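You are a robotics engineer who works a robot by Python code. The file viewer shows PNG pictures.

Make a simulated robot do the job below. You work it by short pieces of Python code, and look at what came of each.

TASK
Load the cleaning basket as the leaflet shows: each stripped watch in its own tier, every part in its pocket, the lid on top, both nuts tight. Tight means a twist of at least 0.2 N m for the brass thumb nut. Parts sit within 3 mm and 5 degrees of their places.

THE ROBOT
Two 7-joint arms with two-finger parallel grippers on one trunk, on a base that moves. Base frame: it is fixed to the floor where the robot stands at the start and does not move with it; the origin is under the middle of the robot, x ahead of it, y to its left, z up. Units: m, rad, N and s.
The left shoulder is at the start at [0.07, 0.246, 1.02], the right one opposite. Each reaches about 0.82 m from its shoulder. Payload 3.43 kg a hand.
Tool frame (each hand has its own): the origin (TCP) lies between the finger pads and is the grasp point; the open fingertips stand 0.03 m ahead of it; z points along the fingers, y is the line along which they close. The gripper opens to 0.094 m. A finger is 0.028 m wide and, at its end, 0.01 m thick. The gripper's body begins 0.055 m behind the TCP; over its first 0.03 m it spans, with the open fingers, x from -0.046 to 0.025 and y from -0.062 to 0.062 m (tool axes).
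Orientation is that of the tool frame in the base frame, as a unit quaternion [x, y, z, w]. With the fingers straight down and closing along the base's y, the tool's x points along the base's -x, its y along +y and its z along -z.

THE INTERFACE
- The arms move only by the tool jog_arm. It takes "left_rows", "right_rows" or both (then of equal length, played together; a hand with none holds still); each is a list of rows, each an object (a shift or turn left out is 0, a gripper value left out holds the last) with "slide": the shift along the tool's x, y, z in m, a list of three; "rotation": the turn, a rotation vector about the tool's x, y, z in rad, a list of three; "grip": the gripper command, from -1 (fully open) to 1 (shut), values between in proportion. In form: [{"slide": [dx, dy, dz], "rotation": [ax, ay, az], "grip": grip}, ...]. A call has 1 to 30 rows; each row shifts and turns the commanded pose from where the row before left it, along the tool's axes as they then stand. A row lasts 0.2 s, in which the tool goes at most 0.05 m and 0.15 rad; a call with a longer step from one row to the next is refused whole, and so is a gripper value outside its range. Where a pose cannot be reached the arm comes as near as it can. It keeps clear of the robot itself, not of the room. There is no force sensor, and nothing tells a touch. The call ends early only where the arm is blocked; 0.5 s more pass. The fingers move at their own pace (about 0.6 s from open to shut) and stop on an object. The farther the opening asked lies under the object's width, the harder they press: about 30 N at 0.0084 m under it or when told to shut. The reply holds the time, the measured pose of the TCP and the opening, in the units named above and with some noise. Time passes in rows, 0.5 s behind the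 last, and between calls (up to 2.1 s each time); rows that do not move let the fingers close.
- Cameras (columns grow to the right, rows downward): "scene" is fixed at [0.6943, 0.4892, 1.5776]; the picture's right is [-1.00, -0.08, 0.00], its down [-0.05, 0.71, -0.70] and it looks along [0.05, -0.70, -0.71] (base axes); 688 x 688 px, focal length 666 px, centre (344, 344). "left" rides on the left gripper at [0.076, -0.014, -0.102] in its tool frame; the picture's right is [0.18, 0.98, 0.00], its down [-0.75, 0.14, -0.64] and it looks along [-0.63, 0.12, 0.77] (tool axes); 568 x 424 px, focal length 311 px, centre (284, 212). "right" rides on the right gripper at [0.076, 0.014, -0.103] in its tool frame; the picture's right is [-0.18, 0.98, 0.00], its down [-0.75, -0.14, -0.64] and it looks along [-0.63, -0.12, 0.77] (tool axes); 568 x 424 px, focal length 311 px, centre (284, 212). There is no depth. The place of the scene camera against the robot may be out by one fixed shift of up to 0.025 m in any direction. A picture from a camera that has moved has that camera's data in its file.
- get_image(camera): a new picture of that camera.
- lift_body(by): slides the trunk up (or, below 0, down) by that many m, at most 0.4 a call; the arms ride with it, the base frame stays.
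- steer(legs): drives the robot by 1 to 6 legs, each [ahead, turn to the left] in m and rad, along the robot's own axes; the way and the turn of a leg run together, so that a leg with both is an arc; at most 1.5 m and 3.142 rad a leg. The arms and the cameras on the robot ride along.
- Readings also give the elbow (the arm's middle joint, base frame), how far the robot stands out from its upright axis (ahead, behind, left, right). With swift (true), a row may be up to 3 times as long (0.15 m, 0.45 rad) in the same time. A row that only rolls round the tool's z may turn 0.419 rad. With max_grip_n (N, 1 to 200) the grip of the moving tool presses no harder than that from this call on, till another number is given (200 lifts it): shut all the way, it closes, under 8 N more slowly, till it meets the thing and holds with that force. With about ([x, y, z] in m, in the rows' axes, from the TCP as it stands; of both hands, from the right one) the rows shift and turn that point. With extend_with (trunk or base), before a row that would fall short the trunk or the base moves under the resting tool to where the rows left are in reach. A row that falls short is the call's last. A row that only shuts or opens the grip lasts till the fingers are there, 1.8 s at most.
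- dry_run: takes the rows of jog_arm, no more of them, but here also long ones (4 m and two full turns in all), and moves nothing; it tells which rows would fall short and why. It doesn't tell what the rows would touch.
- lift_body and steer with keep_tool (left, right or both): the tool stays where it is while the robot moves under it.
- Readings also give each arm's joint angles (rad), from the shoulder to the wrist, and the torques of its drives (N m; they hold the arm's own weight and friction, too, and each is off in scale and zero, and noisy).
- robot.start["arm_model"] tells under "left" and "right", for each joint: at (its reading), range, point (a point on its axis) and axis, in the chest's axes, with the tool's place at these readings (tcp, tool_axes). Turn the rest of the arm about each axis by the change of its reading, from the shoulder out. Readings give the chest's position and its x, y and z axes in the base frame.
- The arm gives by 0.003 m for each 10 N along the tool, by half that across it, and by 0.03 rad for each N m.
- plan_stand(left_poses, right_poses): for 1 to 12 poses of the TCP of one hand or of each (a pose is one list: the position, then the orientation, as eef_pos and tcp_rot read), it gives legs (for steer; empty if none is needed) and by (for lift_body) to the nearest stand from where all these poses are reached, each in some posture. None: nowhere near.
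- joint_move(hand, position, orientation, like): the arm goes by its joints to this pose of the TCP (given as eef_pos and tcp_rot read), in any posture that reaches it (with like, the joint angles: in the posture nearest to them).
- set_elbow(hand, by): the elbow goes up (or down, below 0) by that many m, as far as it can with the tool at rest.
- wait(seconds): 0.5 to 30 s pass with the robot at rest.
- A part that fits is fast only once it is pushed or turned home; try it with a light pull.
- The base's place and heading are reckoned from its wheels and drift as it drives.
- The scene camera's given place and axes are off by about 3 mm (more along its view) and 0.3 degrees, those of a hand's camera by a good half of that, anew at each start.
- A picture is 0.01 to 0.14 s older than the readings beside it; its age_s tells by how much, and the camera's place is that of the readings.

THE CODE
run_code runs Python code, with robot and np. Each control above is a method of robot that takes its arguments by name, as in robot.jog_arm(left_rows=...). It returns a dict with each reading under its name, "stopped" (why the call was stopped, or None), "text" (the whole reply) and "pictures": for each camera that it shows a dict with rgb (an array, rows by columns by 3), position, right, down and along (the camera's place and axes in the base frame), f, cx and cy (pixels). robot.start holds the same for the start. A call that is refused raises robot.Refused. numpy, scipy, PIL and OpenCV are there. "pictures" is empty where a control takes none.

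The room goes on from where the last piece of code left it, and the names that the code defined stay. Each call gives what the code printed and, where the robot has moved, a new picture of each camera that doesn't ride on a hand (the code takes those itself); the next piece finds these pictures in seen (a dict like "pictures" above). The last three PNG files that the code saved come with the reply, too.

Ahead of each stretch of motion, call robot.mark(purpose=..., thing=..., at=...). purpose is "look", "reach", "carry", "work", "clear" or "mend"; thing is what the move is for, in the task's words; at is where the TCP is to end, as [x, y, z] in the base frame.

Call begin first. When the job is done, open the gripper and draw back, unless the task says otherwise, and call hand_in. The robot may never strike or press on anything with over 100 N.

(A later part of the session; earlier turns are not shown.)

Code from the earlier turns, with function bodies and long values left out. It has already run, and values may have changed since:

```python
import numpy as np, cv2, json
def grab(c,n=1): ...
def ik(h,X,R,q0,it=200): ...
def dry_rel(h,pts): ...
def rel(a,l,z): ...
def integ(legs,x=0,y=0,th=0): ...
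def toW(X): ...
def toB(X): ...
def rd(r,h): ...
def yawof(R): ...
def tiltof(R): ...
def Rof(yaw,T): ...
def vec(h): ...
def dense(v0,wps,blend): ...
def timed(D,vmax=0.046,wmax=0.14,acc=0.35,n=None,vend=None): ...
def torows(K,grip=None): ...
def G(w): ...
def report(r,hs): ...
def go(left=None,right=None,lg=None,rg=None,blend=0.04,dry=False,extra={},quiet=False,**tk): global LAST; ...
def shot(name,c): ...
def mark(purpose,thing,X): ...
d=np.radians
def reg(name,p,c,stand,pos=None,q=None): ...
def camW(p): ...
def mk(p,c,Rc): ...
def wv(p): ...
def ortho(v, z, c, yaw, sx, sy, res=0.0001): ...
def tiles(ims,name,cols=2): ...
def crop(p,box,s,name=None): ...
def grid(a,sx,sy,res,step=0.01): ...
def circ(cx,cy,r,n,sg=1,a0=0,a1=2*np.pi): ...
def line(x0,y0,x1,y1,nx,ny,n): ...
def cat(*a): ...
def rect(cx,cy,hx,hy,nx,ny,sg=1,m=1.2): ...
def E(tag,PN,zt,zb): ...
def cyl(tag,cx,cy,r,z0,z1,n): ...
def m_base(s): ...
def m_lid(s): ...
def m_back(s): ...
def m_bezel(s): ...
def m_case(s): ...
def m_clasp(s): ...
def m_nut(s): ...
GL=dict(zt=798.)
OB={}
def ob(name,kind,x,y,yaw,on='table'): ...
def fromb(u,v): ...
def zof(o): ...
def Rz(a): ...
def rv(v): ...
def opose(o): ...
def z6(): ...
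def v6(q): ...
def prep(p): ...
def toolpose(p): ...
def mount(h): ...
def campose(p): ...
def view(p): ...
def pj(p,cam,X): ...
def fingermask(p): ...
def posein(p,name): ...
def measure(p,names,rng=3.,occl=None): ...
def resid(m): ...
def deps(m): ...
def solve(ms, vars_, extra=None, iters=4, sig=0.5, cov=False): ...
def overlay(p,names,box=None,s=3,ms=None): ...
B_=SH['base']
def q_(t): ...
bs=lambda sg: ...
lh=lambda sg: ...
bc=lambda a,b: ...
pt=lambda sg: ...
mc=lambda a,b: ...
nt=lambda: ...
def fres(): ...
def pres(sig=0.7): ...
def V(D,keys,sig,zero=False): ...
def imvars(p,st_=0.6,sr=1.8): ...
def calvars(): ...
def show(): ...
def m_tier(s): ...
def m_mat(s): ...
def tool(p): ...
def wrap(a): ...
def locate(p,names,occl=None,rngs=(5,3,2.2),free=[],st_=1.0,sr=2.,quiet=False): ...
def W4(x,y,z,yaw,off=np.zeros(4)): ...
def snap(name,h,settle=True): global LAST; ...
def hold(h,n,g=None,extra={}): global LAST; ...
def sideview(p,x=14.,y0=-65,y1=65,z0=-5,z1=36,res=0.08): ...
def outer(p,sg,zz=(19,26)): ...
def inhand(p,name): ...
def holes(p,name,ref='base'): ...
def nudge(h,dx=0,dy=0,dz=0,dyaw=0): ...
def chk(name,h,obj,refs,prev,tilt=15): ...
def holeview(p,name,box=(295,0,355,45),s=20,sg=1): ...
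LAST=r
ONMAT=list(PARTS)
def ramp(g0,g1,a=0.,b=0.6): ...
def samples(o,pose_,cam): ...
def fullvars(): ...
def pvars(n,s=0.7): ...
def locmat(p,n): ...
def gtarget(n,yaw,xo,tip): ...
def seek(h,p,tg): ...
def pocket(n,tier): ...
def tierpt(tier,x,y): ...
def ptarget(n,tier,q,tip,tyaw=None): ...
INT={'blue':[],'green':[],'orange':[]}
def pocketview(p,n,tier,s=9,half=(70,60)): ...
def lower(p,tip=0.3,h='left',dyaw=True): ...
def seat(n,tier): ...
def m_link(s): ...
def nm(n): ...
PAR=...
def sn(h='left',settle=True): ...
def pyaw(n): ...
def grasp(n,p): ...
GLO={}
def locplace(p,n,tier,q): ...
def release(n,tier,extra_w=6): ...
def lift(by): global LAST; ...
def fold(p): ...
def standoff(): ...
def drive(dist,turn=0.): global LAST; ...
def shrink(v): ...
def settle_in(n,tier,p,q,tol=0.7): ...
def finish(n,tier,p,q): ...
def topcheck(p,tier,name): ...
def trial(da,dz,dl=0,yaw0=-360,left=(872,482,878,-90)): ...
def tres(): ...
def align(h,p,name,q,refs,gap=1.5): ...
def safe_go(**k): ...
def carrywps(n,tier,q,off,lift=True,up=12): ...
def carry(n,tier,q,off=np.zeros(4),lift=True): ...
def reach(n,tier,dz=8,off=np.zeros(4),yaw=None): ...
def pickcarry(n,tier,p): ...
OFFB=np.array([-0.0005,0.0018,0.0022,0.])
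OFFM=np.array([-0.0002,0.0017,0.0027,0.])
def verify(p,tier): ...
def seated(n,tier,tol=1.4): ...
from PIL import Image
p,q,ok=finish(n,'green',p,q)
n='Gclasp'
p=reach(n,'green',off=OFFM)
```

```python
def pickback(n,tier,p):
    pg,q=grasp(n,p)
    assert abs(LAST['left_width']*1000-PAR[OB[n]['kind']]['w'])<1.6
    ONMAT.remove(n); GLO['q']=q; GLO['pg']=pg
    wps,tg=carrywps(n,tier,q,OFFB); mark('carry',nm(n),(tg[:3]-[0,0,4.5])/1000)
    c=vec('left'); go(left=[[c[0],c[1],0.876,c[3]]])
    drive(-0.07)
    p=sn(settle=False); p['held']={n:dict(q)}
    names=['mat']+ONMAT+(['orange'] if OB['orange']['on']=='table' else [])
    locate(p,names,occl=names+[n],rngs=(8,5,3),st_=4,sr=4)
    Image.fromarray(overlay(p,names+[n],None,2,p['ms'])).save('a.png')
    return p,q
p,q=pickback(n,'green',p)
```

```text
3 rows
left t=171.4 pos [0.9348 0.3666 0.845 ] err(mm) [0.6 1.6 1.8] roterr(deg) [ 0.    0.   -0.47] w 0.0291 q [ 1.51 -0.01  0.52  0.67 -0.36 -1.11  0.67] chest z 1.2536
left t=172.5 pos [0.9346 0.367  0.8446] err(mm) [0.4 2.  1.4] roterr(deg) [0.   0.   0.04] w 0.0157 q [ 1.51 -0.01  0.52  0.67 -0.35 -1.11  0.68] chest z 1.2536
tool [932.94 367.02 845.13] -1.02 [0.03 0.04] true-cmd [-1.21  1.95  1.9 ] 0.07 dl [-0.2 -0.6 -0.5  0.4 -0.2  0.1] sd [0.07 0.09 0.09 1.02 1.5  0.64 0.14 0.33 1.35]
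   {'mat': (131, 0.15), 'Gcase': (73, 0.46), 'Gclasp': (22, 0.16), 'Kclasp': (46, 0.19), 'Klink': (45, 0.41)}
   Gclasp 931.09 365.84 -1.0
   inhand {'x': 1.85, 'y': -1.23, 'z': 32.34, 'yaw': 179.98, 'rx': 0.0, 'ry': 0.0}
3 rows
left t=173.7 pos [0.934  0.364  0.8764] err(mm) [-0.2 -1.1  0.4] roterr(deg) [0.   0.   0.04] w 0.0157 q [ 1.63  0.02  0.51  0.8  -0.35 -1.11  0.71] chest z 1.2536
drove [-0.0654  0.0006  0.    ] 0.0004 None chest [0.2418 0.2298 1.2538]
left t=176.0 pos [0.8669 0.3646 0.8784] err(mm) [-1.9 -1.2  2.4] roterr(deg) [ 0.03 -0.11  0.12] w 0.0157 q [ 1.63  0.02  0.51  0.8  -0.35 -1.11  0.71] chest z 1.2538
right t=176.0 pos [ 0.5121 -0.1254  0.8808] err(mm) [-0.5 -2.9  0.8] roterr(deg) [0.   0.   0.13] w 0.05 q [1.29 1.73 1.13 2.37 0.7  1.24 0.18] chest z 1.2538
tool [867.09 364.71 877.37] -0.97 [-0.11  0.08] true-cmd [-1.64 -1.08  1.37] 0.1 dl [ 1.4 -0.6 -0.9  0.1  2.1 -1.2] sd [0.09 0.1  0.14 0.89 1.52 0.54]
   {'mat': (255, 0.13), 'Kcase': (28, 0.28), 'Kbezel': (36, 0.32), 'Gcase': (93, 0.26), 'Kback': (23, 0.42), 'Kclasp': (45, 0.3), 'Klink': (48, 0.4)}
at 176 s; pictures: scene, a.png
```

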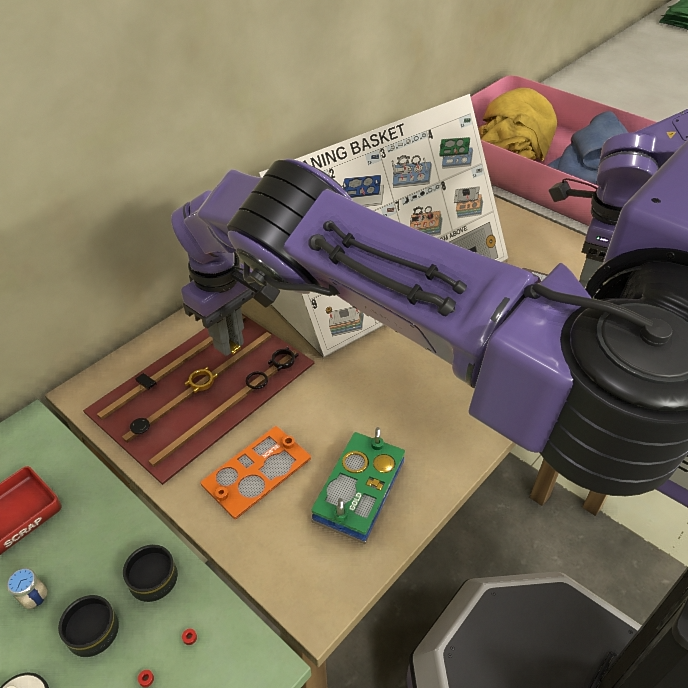

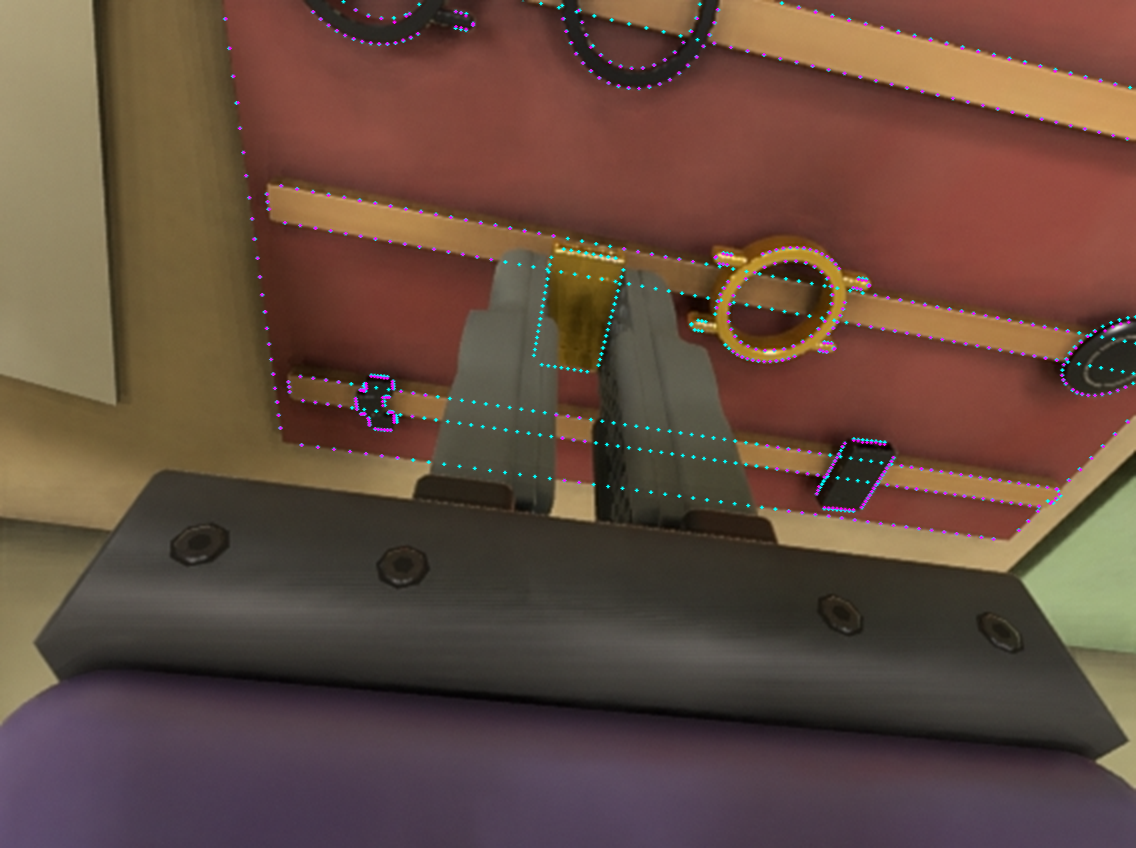

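```python
fold(p)
def carryon(n,tier,q):
    carry(n,tier,q,OFFB,lift=False)
    p=sn(); p['st']=2.
    p['skip']={tier:[OB[k]['kind'] for k in INT[tier]]}; p['held']={n:dict(q)}
    locate(p,[tier],occl=[tier,n,'base']+INT[tier],rngs=(8,5,3),st_=2.5,quiet=True)
    q=locplace(p,n,tier,q)
    tiles([overlay(GLO['pg'],[n],(220,80,360,210),6,GLO['pg']['ms']),pocketview(p,n,tier,5,(84,78))],'b.png'); return p,q
p,q=carryon(n,'green',q)
```

```text
stand {'x': np.float64(0.64), 'y': np.float64(0.37), 'rz': -0.36}
16 rows
left t=179.5 pos [0.5363 0.4343 0.8647] err(mm) [-3.5 -1.3  0.3] roterr(deg) [-0.11  0.04  0.01] w 0.0157 q [ 2.1   0.26  0.22  2.32 -2.02 -0.44  0.87] chest z 1.2555
tool [538.29 435.08 864.6 ] -74.31 [-0.1  -0.14] true-cmd [-1.48 -0.51  0.17] 0.12 dl [ 1.1  0.2 -0.2 -0.2 -0.1  0.9] sd [0.19 0.12 0.34 1.96 1.96 1.68 0.2  0.4  0.79]
   {'green': (69, 0.2), 'Gclasp': (10, 0.34)}
   inhand {'x': 2.07, 'y': -0.0, 'z': 32.34, 'yaw': 180.03} part-pocket [-1.09 -2.19  1.72] yaw 0.15 tips over tier 4.07
at 180 s; pictures: scene, b.png
```

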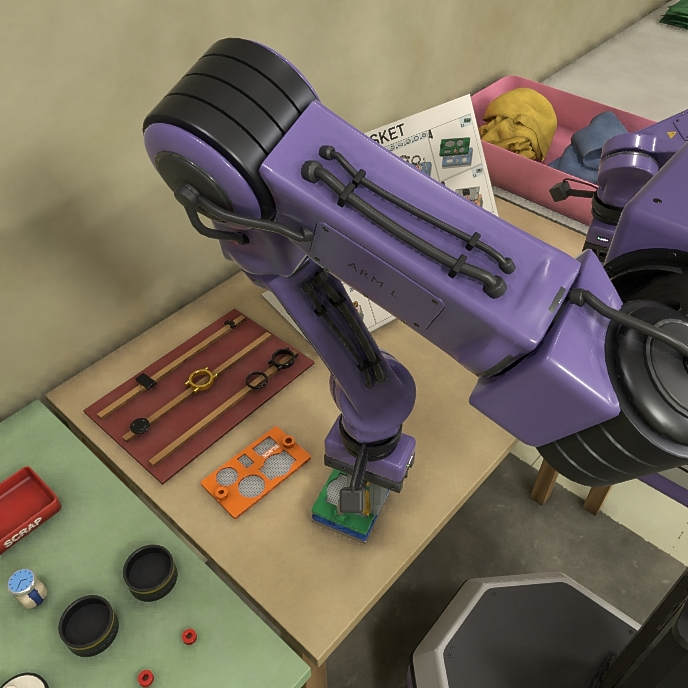

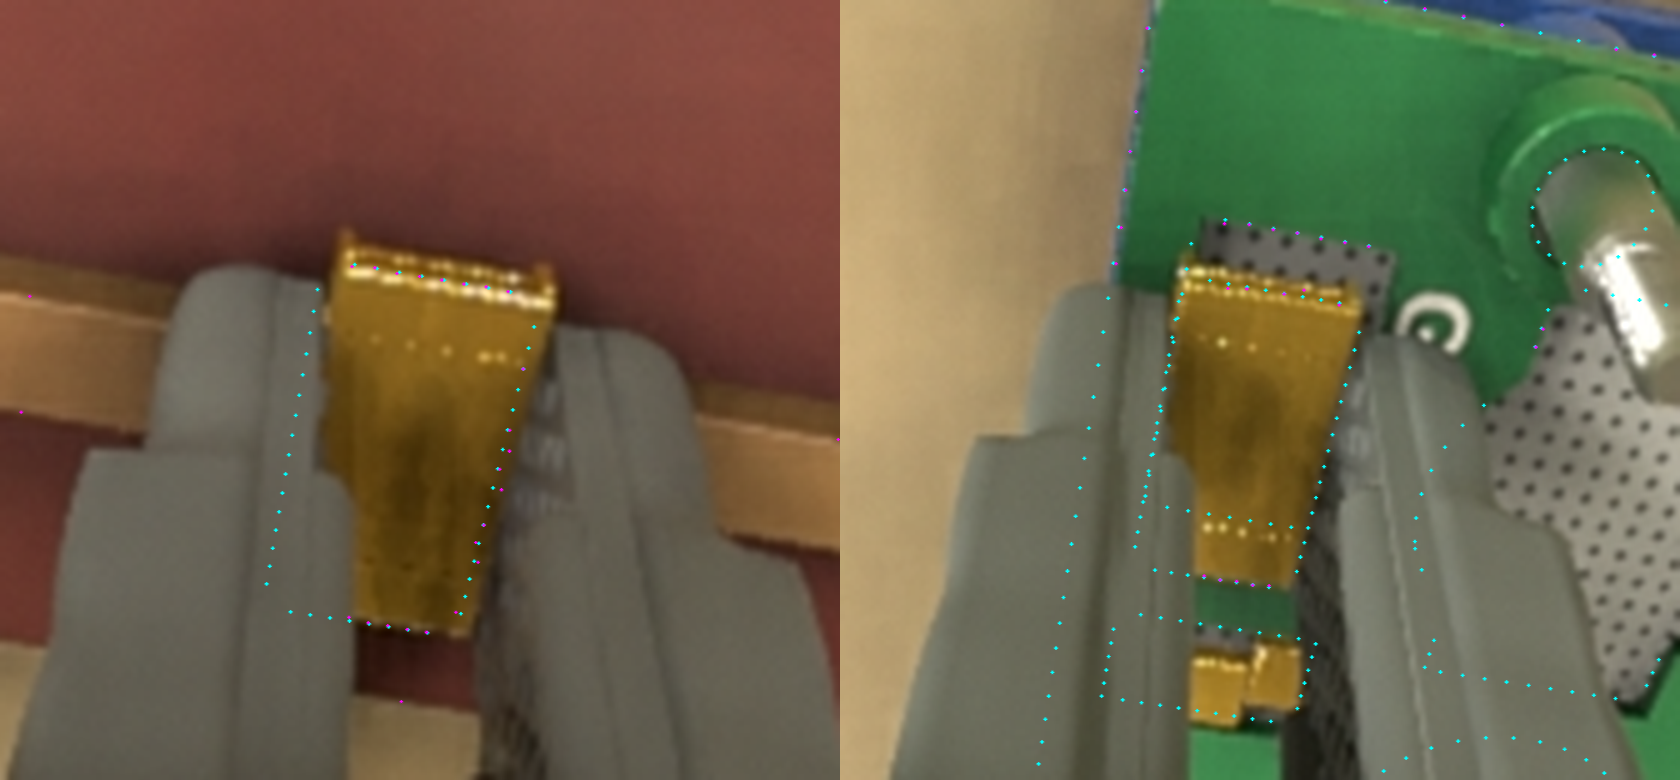

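```python
p,q,ok=finish(n,'green',p,q); print(ok)
```

```text
3 rows
left t=180.8 pos [0.5376 0.4357 0.8643] err(mm) [-2.8 -1.6  0.6] roterr(deg) [-0.11  0.04  0.13] w 0.0157 q [ 2.1   0.26  0.22  2.32 -2.02 -0.44  0.87] chest z 1.2555
tool [539.59 436.06 863.82] -74.29 [-0.08 -0.16] true-cmd [-0.82 -1.27  0.11] 0.26 dl [ 0.6 -0.5 -0.4 -0.2 -0.   0.7] sd [0.19 0.12 0.34 1.96 1.96 1.67 0.2  0.4  0.79]
   {'green': (69, 0.18), 'Gclasp': (10, 0.3)}
   inhand {'x': 2.11, 'y': -0.0, 'z': 32.34, 'yaw': 180.07} part-pocket [ 0.2  -1.18  0.94] yaw 0.21 tips over tier 3.29
2 rows
left t=181.9 pos [0.5388 0.4361 0.8637] err(mm) [-1.5 -1.9 -0. ] roterr(deg) [-0.18  0.18  0.04] w 0.0157 q [ 2.09  0.26  0.22  2.32 -2.03 -0.44  0.86] chest z 1.2555
tool [538.92 436.81 863.78] -74.77 [-0.08 -0.11] true-cmd [-1.38 -1.24  0.08] -0.05 dl [-0.3 -0.2 -0.4 -0.1  0.1  0.6] sd [0.18 0.12 0.33 1.96 1.97 1.67 0.19 0.4  0.79]
   {'green': (65, 0.14), 'Gclasp': (10, 0.35)}
   inhand {'x': 2.08, 'y': 0.0, 'z': 32.34, 'yaw': 180.11} part-pocket [-0.44 -0.42  0.91] yaw -0.23 tips over tier 3.25
2 rows
left t=183.0 pos [0.5387 0.4359 0.863 ] err(mm) [-1.9 -2.3  0.9] roterr(deg) [-0.07  0.15 -0.3 ] w 0.0157 q [ 2.09  0.26  0.22  2.32 -2.03 -0.44  0.86] chest z 1.2555
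tool [539.04 436.69 862.85] -74.81 [-0.07 -0.1 ] true-cmd [-1.51 -1.59  0.8 ] -0.28 dl [-0.6 -0.  -0.7  0.1  0.  -0.4] sd [0.17 0.12 0.33 1.96 1.97 1.67 0.18 0.4  0.79]
   {'green': (62, 0.12), 'Gclasp': (11, 0.37)}
   inhand {'x': 2.05, 'y': 0.0, 'z': 32.34, 'yaw': 180.16} part-pocket [-0.31 -0.56 -0.03] yaw -0.22 tips over tier 2.32
left t=184.0 pos [0.5373 0.4367 0.8642] err(mm) [-3.3 -1.6  2.1] roterr(deg) [-0.22  0.08  0.11] w 0.0214 q [ 2.09  0.27  0.22  2.32 -2.03 -0.44  0.87] chest z 1.2555
tool [538.55 437.49 862.67] -74.39 [-0.13 -0.2 ] true-cmd [-1.99 -0.8   0.62] 0.15 dl [ 0.6 -0.1 -1.4  0.2 -0.  -0.4] sd [0.19 0.12 0.33 1.93 1.96 1.69 0.18 0.26 1.1  0.55 0.35 1.   1.   0.14 0.22 0.6 ]
   {'green': (53, 0.14), 'Glink': (37, 0.19), 'Gback': (10, 0.11), 'Gclasp': (37, 0.11)}
   Glink in tier frame [-0.53 -0.24] -0.8
   Gback in tier frame [-0.86 -0.55] 0.0
   Gbezel in tier frame [-0.1  -0.85] 0.0
   Gclasp in tier frame [-0.16  0.56] 0.1
True
at 184 s; pictures: scene, a.png
```

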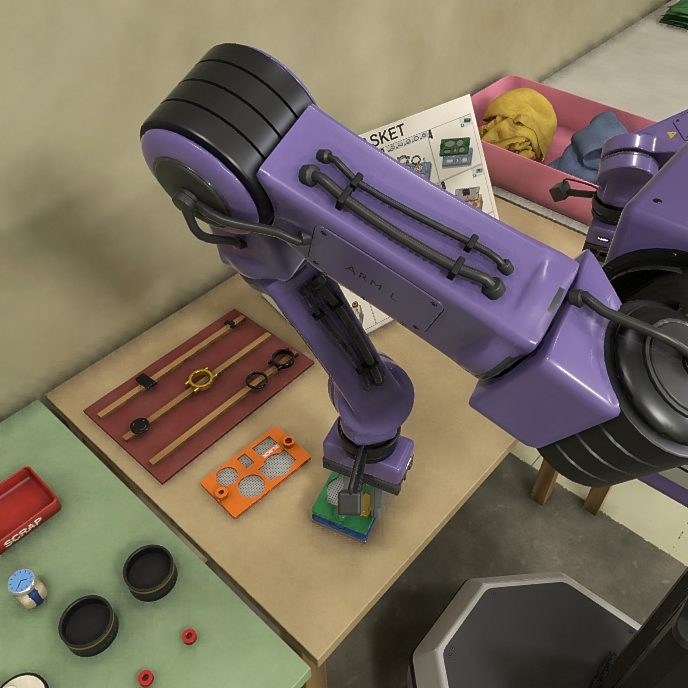

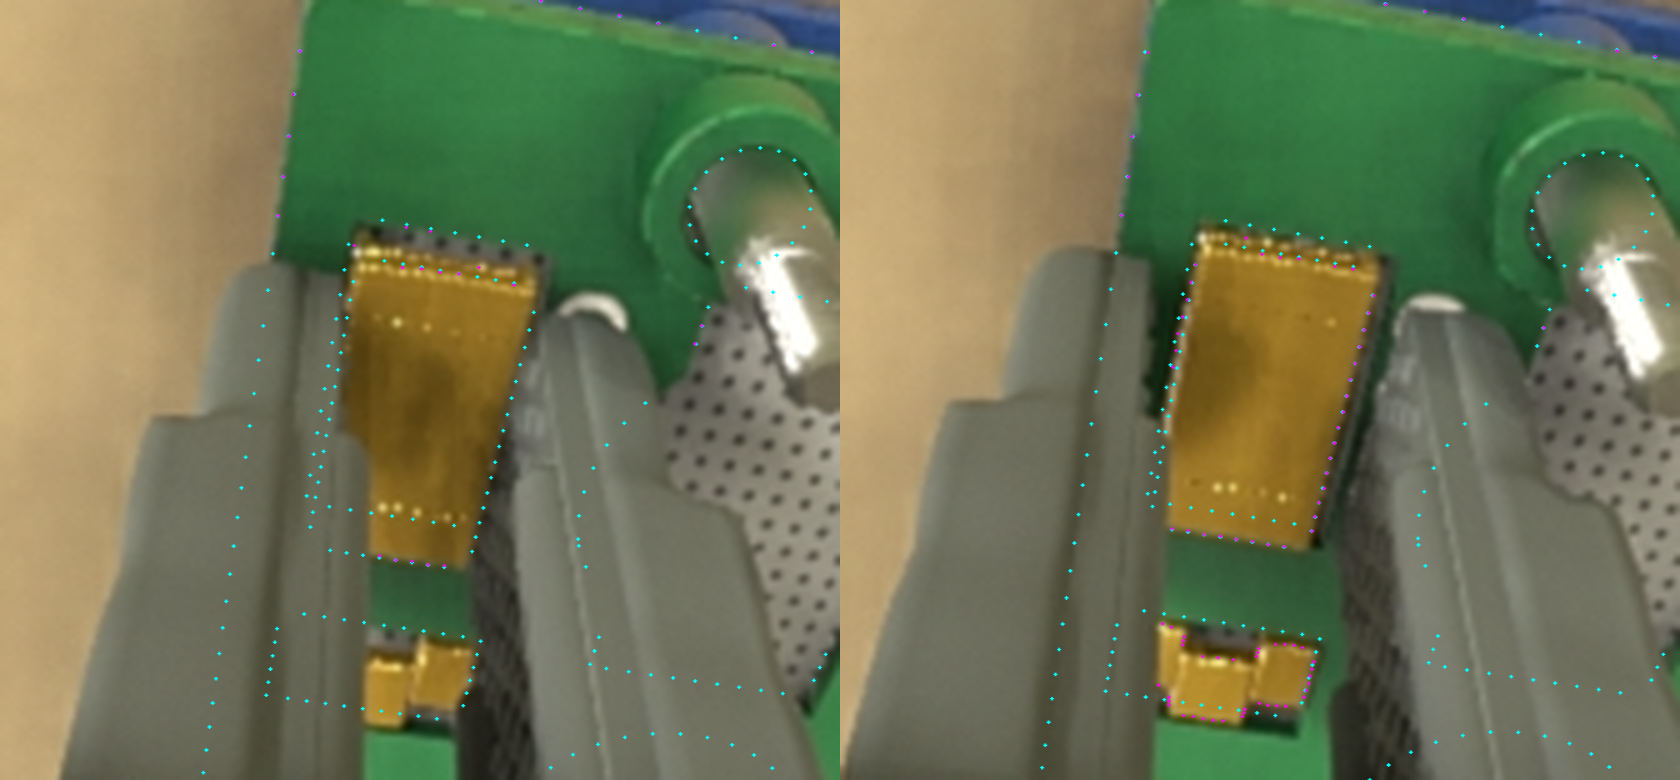

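```python
OFFB=np.array([-.0013,-.001,.0004,0]); OFFM=np.array([-.001,-.001,.0008,0])
n='Gcase'
p=reach(n,'green',off=OFFM)
Image.fromarray(overlay(p,['mat']+ONMAT,None,2,p['ms'])).save('a.png')
```

```text
14 rows
left t=187.6 pos [0.8689 0.424  0.8556] err(mm) [-2.5 -1.4  0.6] roterr(deg) [ 0.05 -0.15  0.07] w 0.0477 q [ 1.53  0.2   0.72  0.8  -0.61 -1.14 -0.87] chest z 1.2535
tool [868.08 424.28 856.2 ] -91.05 [0.16 0.1 ] true-cmd [-3.25 -1.18  1.22] 0.26 dl [-1.5  0.   0.1  0.4 -1.3  2.3] sd [0.09 0.11 0.1  1.58 1.19 0.81 0.08 0.13 0.31]
   {'mat': (156, 0.16), 'Kbezel': (13, 0.42), 'Gcase': (104, 0.3), 'Kclasp': (42, 1.12), 'orange': (6, 0.94)}
   Gcase 870.18 424.87 88.4
at 188 s; pictures: scene, a.png
```

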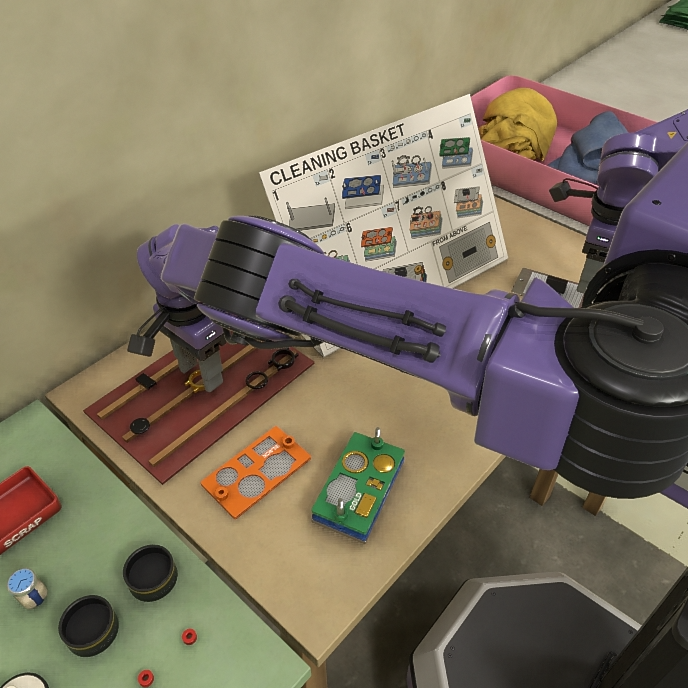

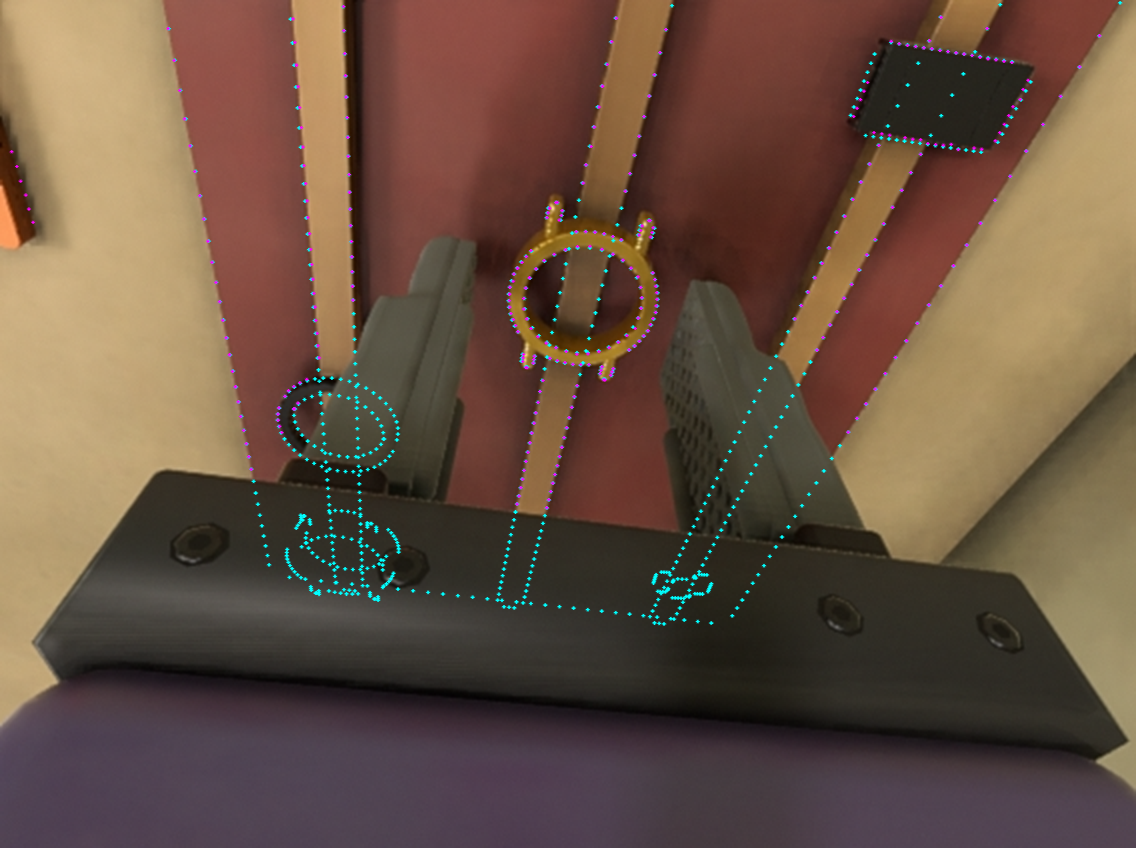

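```python
p,q=pickcarry(n,'green',p)
```

```text
4 rows
left t=189.1 pos [0.872  0.4242 0.8476] err(mm) [-1.5 -1.9  1. ] roterr(deg) [0.16 0.05 0.24] w 0.0477 q [ 1.5   0.18  0.73  0.74 -0.6  -1.15 -0.91] chest z 1.2535
left t=190.4 pos [0.8718 0.4244 0.8472] err(mm) [-1.6 -1.7  0.6] roterr(deg) [0.16 0.05 0.24] w 0.0358 q [ 1.5   0.18  0.73  0.73 -0.6  -1.15 -0.91] chest z 1.2535
tool [871.31 424.6  847.93] -91.56 [0.15 0.16] true-cmd [-2.12 -1.46  1.37] 0.29 dl [-1.7 -0.   0.7  0.4 -2.6  0.9] sd [0.08 0.11 0.08 1.46 1.12 0.75 0.13 0.2  0.34]
   {'mat': (158, 0.2), 'Kbezel': (38, 0.22), 'Gcase': (47, 0.55), 'Kclasp': (38, 1.15)}
   Gcase 868.36 424.47 88.4
   inhand {'x': -0.31, 'y': -3.04, 'z': 35.14, 'yaw': -0.02, 'rx': 0.0, 'ry': 0.0}
13 rows
left t=193.6 pos [0.5758 0.4412 0.8695] err(mm) [-2.2 -1.5  0.5] roterr(deg) [ 0.25  0.03 -0.07] w 0.0352 q [ 2.15  0.17  0.18  2.22 -1.76 -0.29  0.57] chest z 1.2545
tool [576.37 442.34 869.05] -74.46 [-0.    0.22] true-cmd [-1.58 -0.39  0.02] -0.04 dl [-0.7  0.5 -0.4  0.   0.  -0.7] sd [0.12 0.12 0.27 1.95 1.98 1.4  0.1  0.1  0.35]
   {'green': (63, 0.09), 'Gcase': (74, 0.28)}
   inhand {'x': -0.53, 'y': -0.02, 'z': 35.14, 'yaw': -0.19} part-pocket [-0.25  0.52  3.38] yaw -0.22 tips over tier 8.52
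at 194 s; pictures: scene, b.png
```

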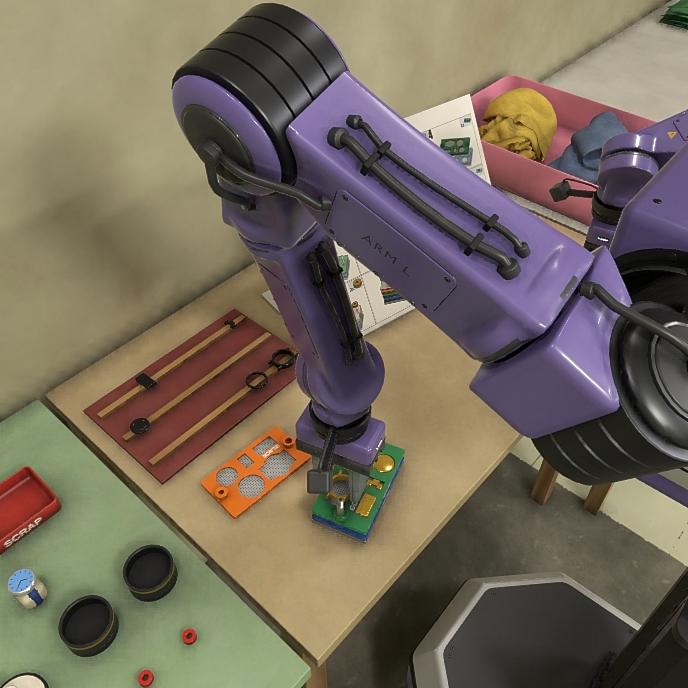

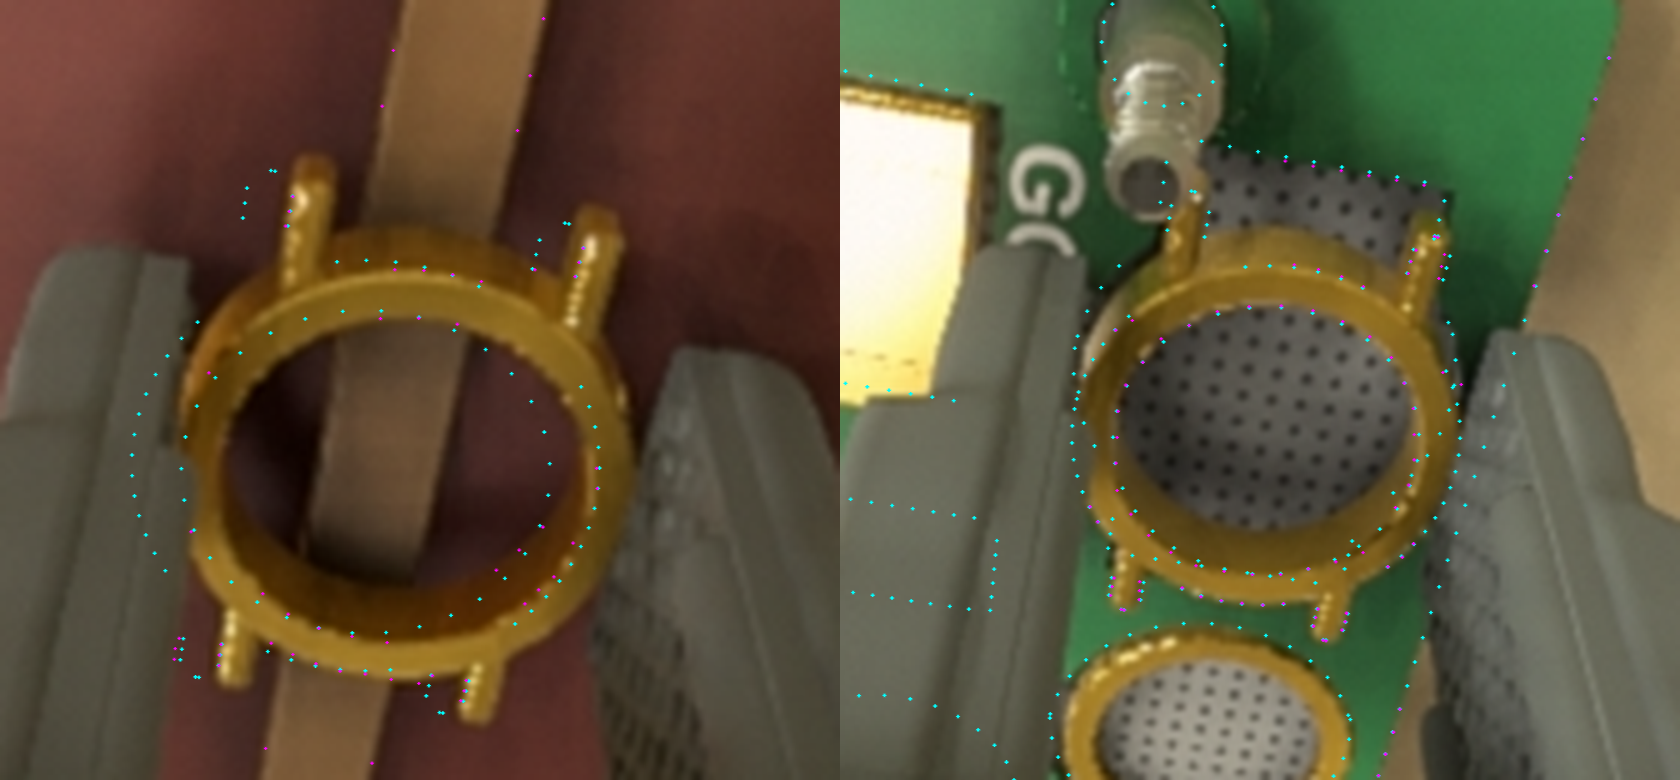

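```python
p,q,ok=finish(n,'green',p,q); print(ok)
```

```text
3 rows
left t=195.0 pos [0.5766 0.4407 0.8658] err(mm) [-1.5 -1.7  0.9] roterr(deg) [ 0.29  0.14 -0.25] w 0.0352 q [ 2.13  0.18  0.18  2.22 -1.77 -0.3   0.58] chest z 1.2545
tool [577.01 441.45 865.46] -74.51 [-0.05  0.19] true-cmd [-1.08 -1.    0.55] -0.27 dl [-0.1  0.4 -0.6  0.   0.  -0.2] sd [0.11 0.11 0.26 1.95 1.98 1.38 0.1  0.09 0.34]
   {'green': (63, 0.1), 'Gcase': (77, 0.33)}
   inhand {'x': -0.47, 'y': -0.02, 'z': 35.14, 'yaw': -0.29} part-pocket [ 0.34 -0.33 -0.21] yaw -0.37 tips over tier 4.93
left t=196.0 pos [0.5767 0.4407 0.8659] err(mm) [-1.4 -1.8  1. ] roterr(deg) [ 0.25  0.03 -0.25] w 0.0424 q [ 2.13  0.17  0.18  2.22 -1.77 -0.3   0.58] chest z 1.2545
tool [577.17 441.3  865.24] -74.49 [-0.08  0.22] true-cmd [-0.92 -1.15  0.33] -0.25 dl [-0.1  0.3 -0.8  0.5  0.5  0.1] sd [0.11 0.1  0.21 1.86 1.93 1.38 1.   1.   2.   1.   1.   0.14 0.2  0.13 0.15 0.71 0.11 0.13 0.41]
   {'green': (56, 0.07), 'Gbezel': (76, 0.19), 'Gclasp': (26, 0.14), 'Gcase': (96, 0.26)}
   Glink in tier frame [-0.53 -0.24] -0.8
   Gback in tier frame [-0.86 -0.55] 0.0
   Gbezel in tier frame [-0.34 -0.83] 0.0
   Gclasp in tier frame [0.44 0.26] 0.2
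   Gcase in tier frame [-0.4 -0.1] -0.3
True
at 196 s; pictures: scene, a.png
```

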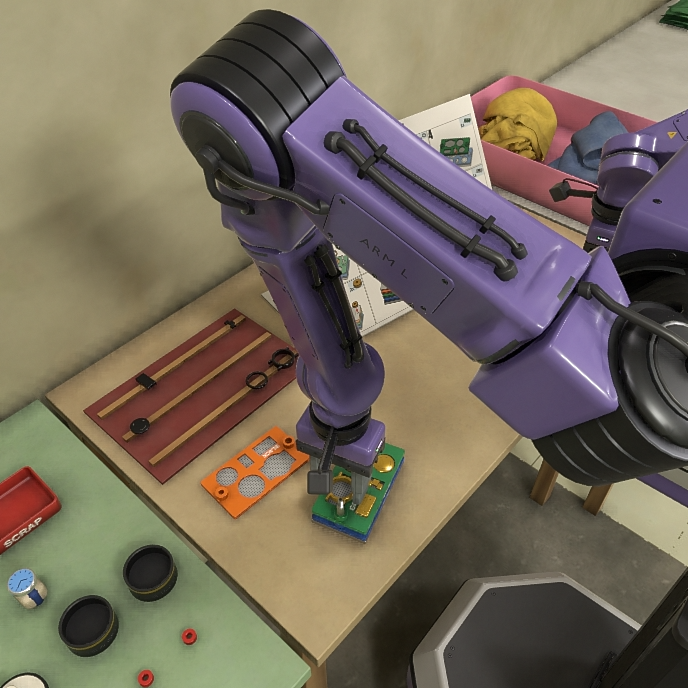

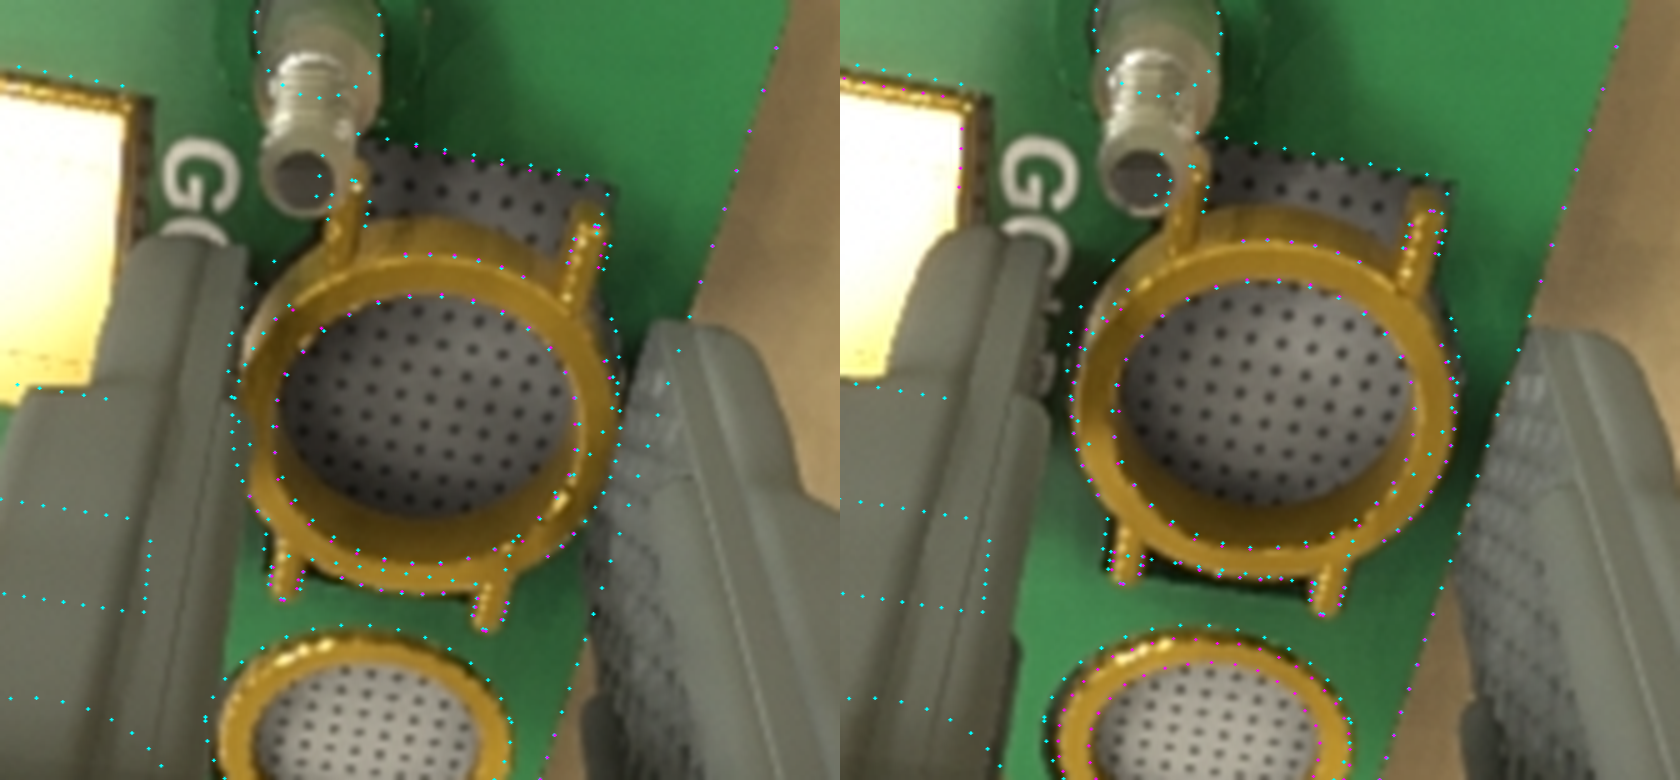

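```python
o=OB['orange']; yp=o['yaw']
def otarget(z,xo=2.):
    o=OB['orange']; a=d(o['yaw']+180); return np.array([o['x']+xo*np.cos(a),o['y']+xo*np.sin(a),z,o['yaw']])
tg=otarget(841.)
c=vec('left'); v=tierpt('green',24,-70)
off=np.array([-.0018,-.001,.0008,0])
mark('reach','orange tier',otarget(832.7)[:3]/1000)
safe_go(left=[[c[0],c[1],0.888],W4(v[0],v[1],890,-82,off),W4(tg[0],tg[1],880,tg[3],off),W4(*tg,off)],lg=ramp(G(0.042),-1,0.2,0.55),blend=[0.008,0.04,0.03],vend=0.12)
p=sn()
locate(p,['orange','mat']+ONMAT+['green','nut1'],occl=['orange','mat','green']+ONMAT,free=V(o,'xy',2)+V(o,['yaw'],1),st_=1.5,rngs=(6,4,2.2))
print(o)
Image.fromarray(overlay(p,['orange','mat','green','nut1']+ONMAT,None,2,p['ms'])).save('a.png')
ps=grab('scene'); crop(ps,(280,400,440,560),6,'b.png')
```

```text
10 rows
left t=198.5 pos [0.6967 0.4791 0.8394] err(mm) [-2.2 -2.7 -0.8] roterr(deg) [-0.2   0.11  0.31] w 0.094 q [ 1.92  0.46  0.35  1.75 -1.1  -0.59 -0.61] chest z 1.2542
tool [696.73 480.84 841.31] -94.63 [ 0.08 -0.22] true-cmd [-2.2  -0.96  1.11] 0.35 dl [-0.3  0.8  1.  -0.3 -1.4  0.3] sd [0.21 0.39 0.12 1.33 1.21 1.67 0.17 0.39 0.11]
   {'orange': (290, 0.17), 'mat': (59, 0.14), 'green': (12, 0.9)}
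{'kind': 'tier', 'x': 697.1055192811718, 'y': 480.20578028078216, 'yaw': -95.01382043611223, 'on': 'table'}
at 199 s; pictures: scene, a.png, b.png
```

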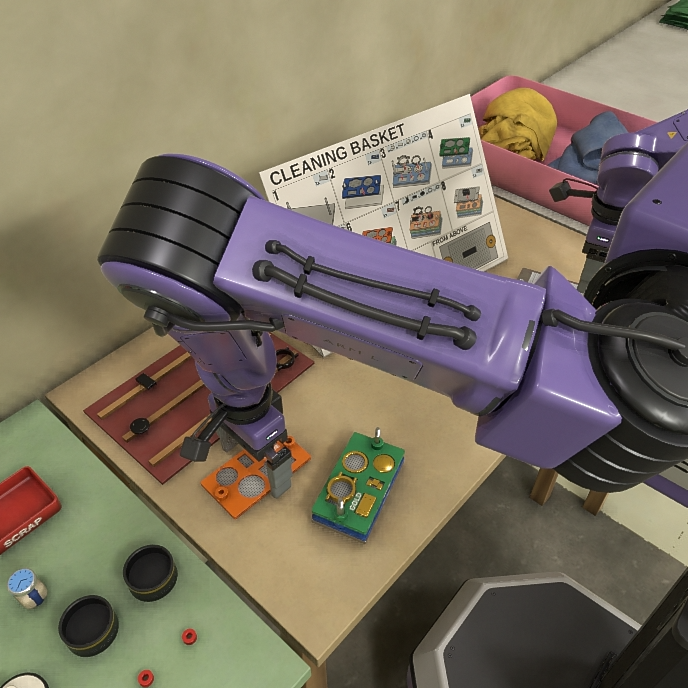

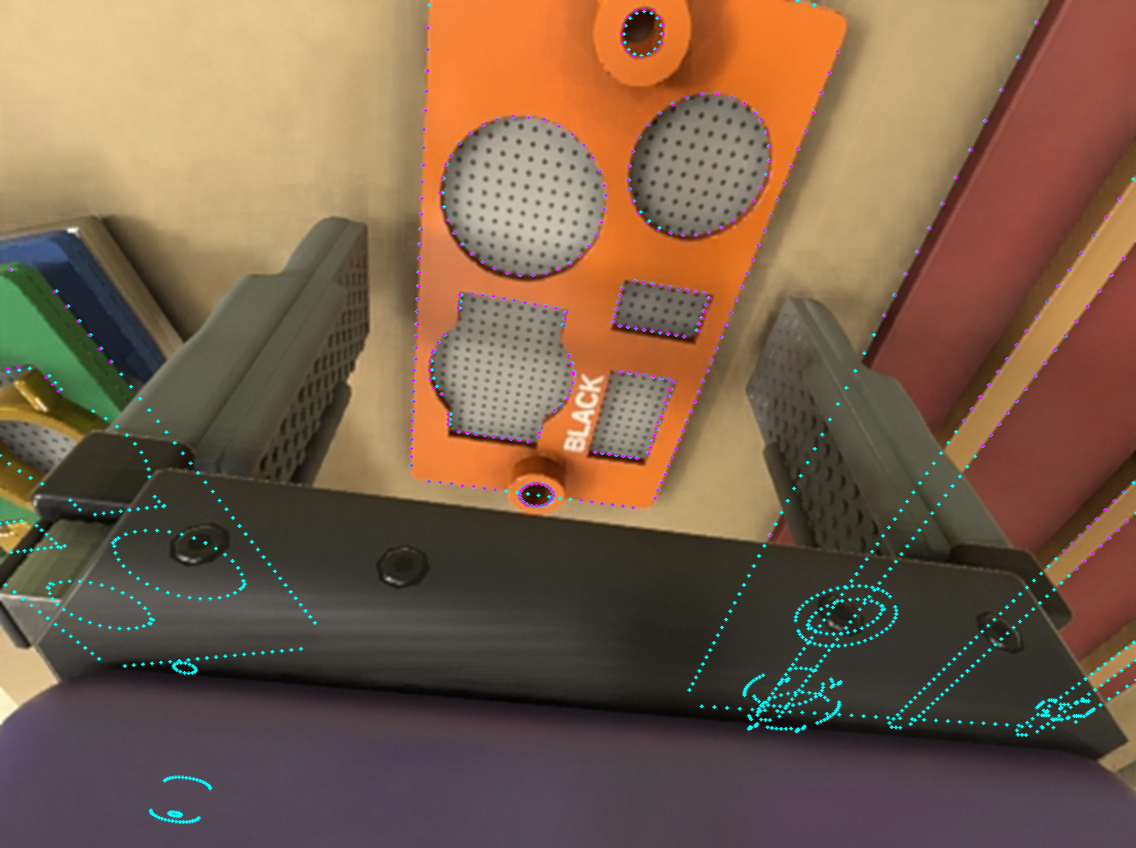

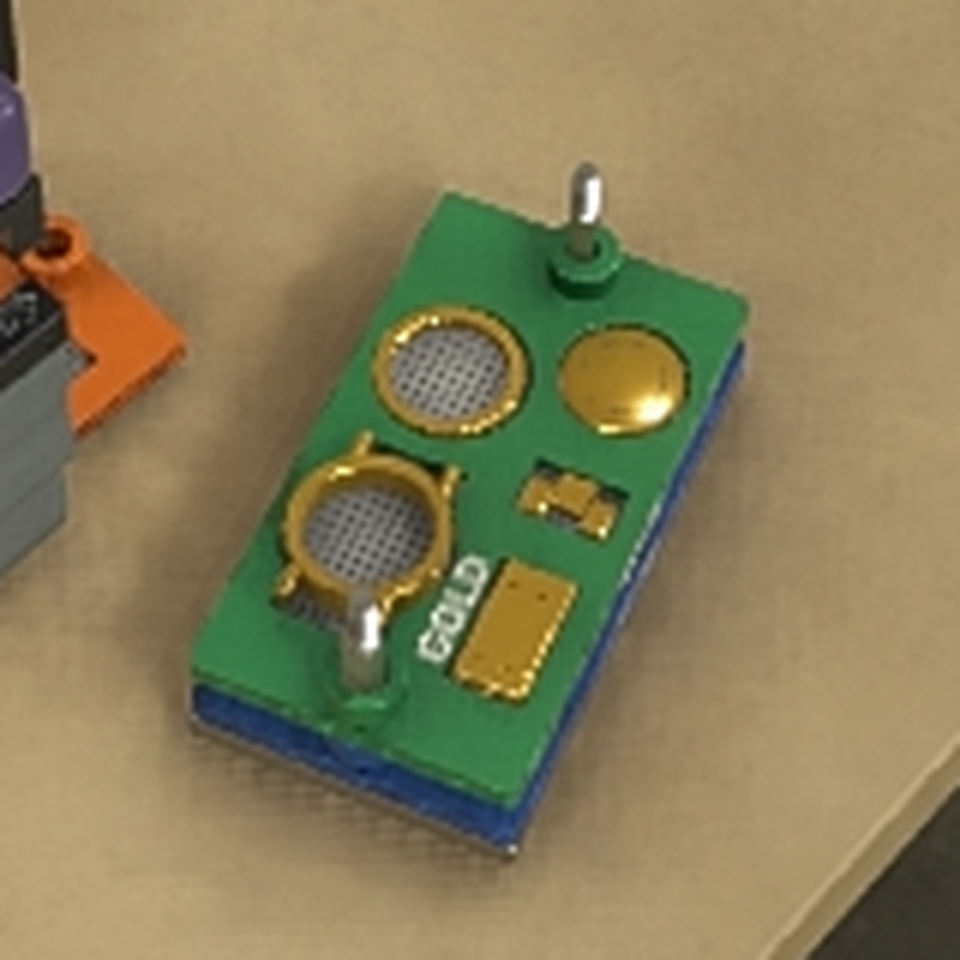

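```python
go(left=[seek('left',p,otarget(832.7))],acc=0.08)
hold('left',1,1.,dict(max_grip_n=20))
p=sn(settle=False); o=OB['orange']
locate(p,['orange','mat'],occl=['orange','mat','green']+ONMAT,free=V(o,'xy',2)+V(o,['yaw'],1),st_=1.0,rngs=(6,4,2.2))
q=inhand(p,'orange'); print(o,q); GLO['pg']=p
Image.fromarray(overlay(p,['orange','mat'],(150,0,450,280),4,p['ms'])).save('a.png')
def oplace(z,off,yaw=-254.45,q=None,name='orange',c=None):
    # tool pose that puts the held thing's centre on the basket's axis
    b=OB['base']; a=d(yaw+180); ex=np.array([np.cos(a),np.sin(a)]); ey=np.array([np.sin(a),-np.cos(a)])
    xy=(np.array([b['x'],b['y']]) if c is None else c)-q['x']*ex-q['y']*ey
    return W4(xy[0],xy[1],z,yaw,off)
t,R=toolpose(p); print(R.round(3), d(-95+180))
c=vec('left'); off=np.array([-.0013,-.001,.0004,0]); zh=GL['zt']+B_['h']+q['z']+6
wps=[[c[0],c[1],0.870],W4(650,455,zh+10,-160,off),oplace(zh+10,off,q=q),oplace(zh,off,q=q)]
print(np.array(wps[-1]),zh); r=go(left=wps,blend=[0.02,0.05,0.008],dry=True)
```

```text
4 rows
left t=200.1 pos [0.6969 0.4792 0.8335] err(mm) [-2.6 -4.   1.9] roterr(deg) [-0.26  0.01  0.33] w 0.094 q [ 1.9   0.45  0.35  1.73 -1.1  -0.58 -0.62] chest z 1.2542
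left t=201.0 pos [0.6968 0.4793 0.8333] err(mm) [-2.7 -3.9  1.7] roterr(deg) [-0.26  0.01  0.33] w 0.076 q [ 1.9   0.45  0.35  1.73 -1.1  -0.58 -0.63] chest z 1.2542
tool [696.85 480.69 833.49] -95.03 [ 0.05 -0.24] true-cmd [-2.63 -2.47  1.9 ] 0.33 dl [-0.8  0.4 -0.5 -0.3 -1.3  0.7] sd [0.2  0.89 0.12 1.41 1.33 1.66 0.17 0.9  0.11]
   {'orange': (245, 0.17), 'mat': (55, 0.17)}
{'kind': 'tier', 'x': 696.5349705169823, 'y': 478.75760835431964, 'yaw': -94.99688389646086, 'on': 'table'} {'x': np.float64(-1.8122237531743552), 'y': np.float64(-0.18451947855628126), 'z': np.float64(33.07315921764013), 'yaw': -179.96214925835096, 'rx': 0.0, 'ry': 0.0}
[[ 0.088  0.996  0.001]
 [ 0.996 -0.088 -0.004]
 [-0.004  0.001 -1.   ]] 1.4835298641951802
[ 0.5703  0.4125  0.9073 -4.441 ] 907.7026126314465
24 rows: every row is in reach
at 201 s; pictures: scene, a.png
```

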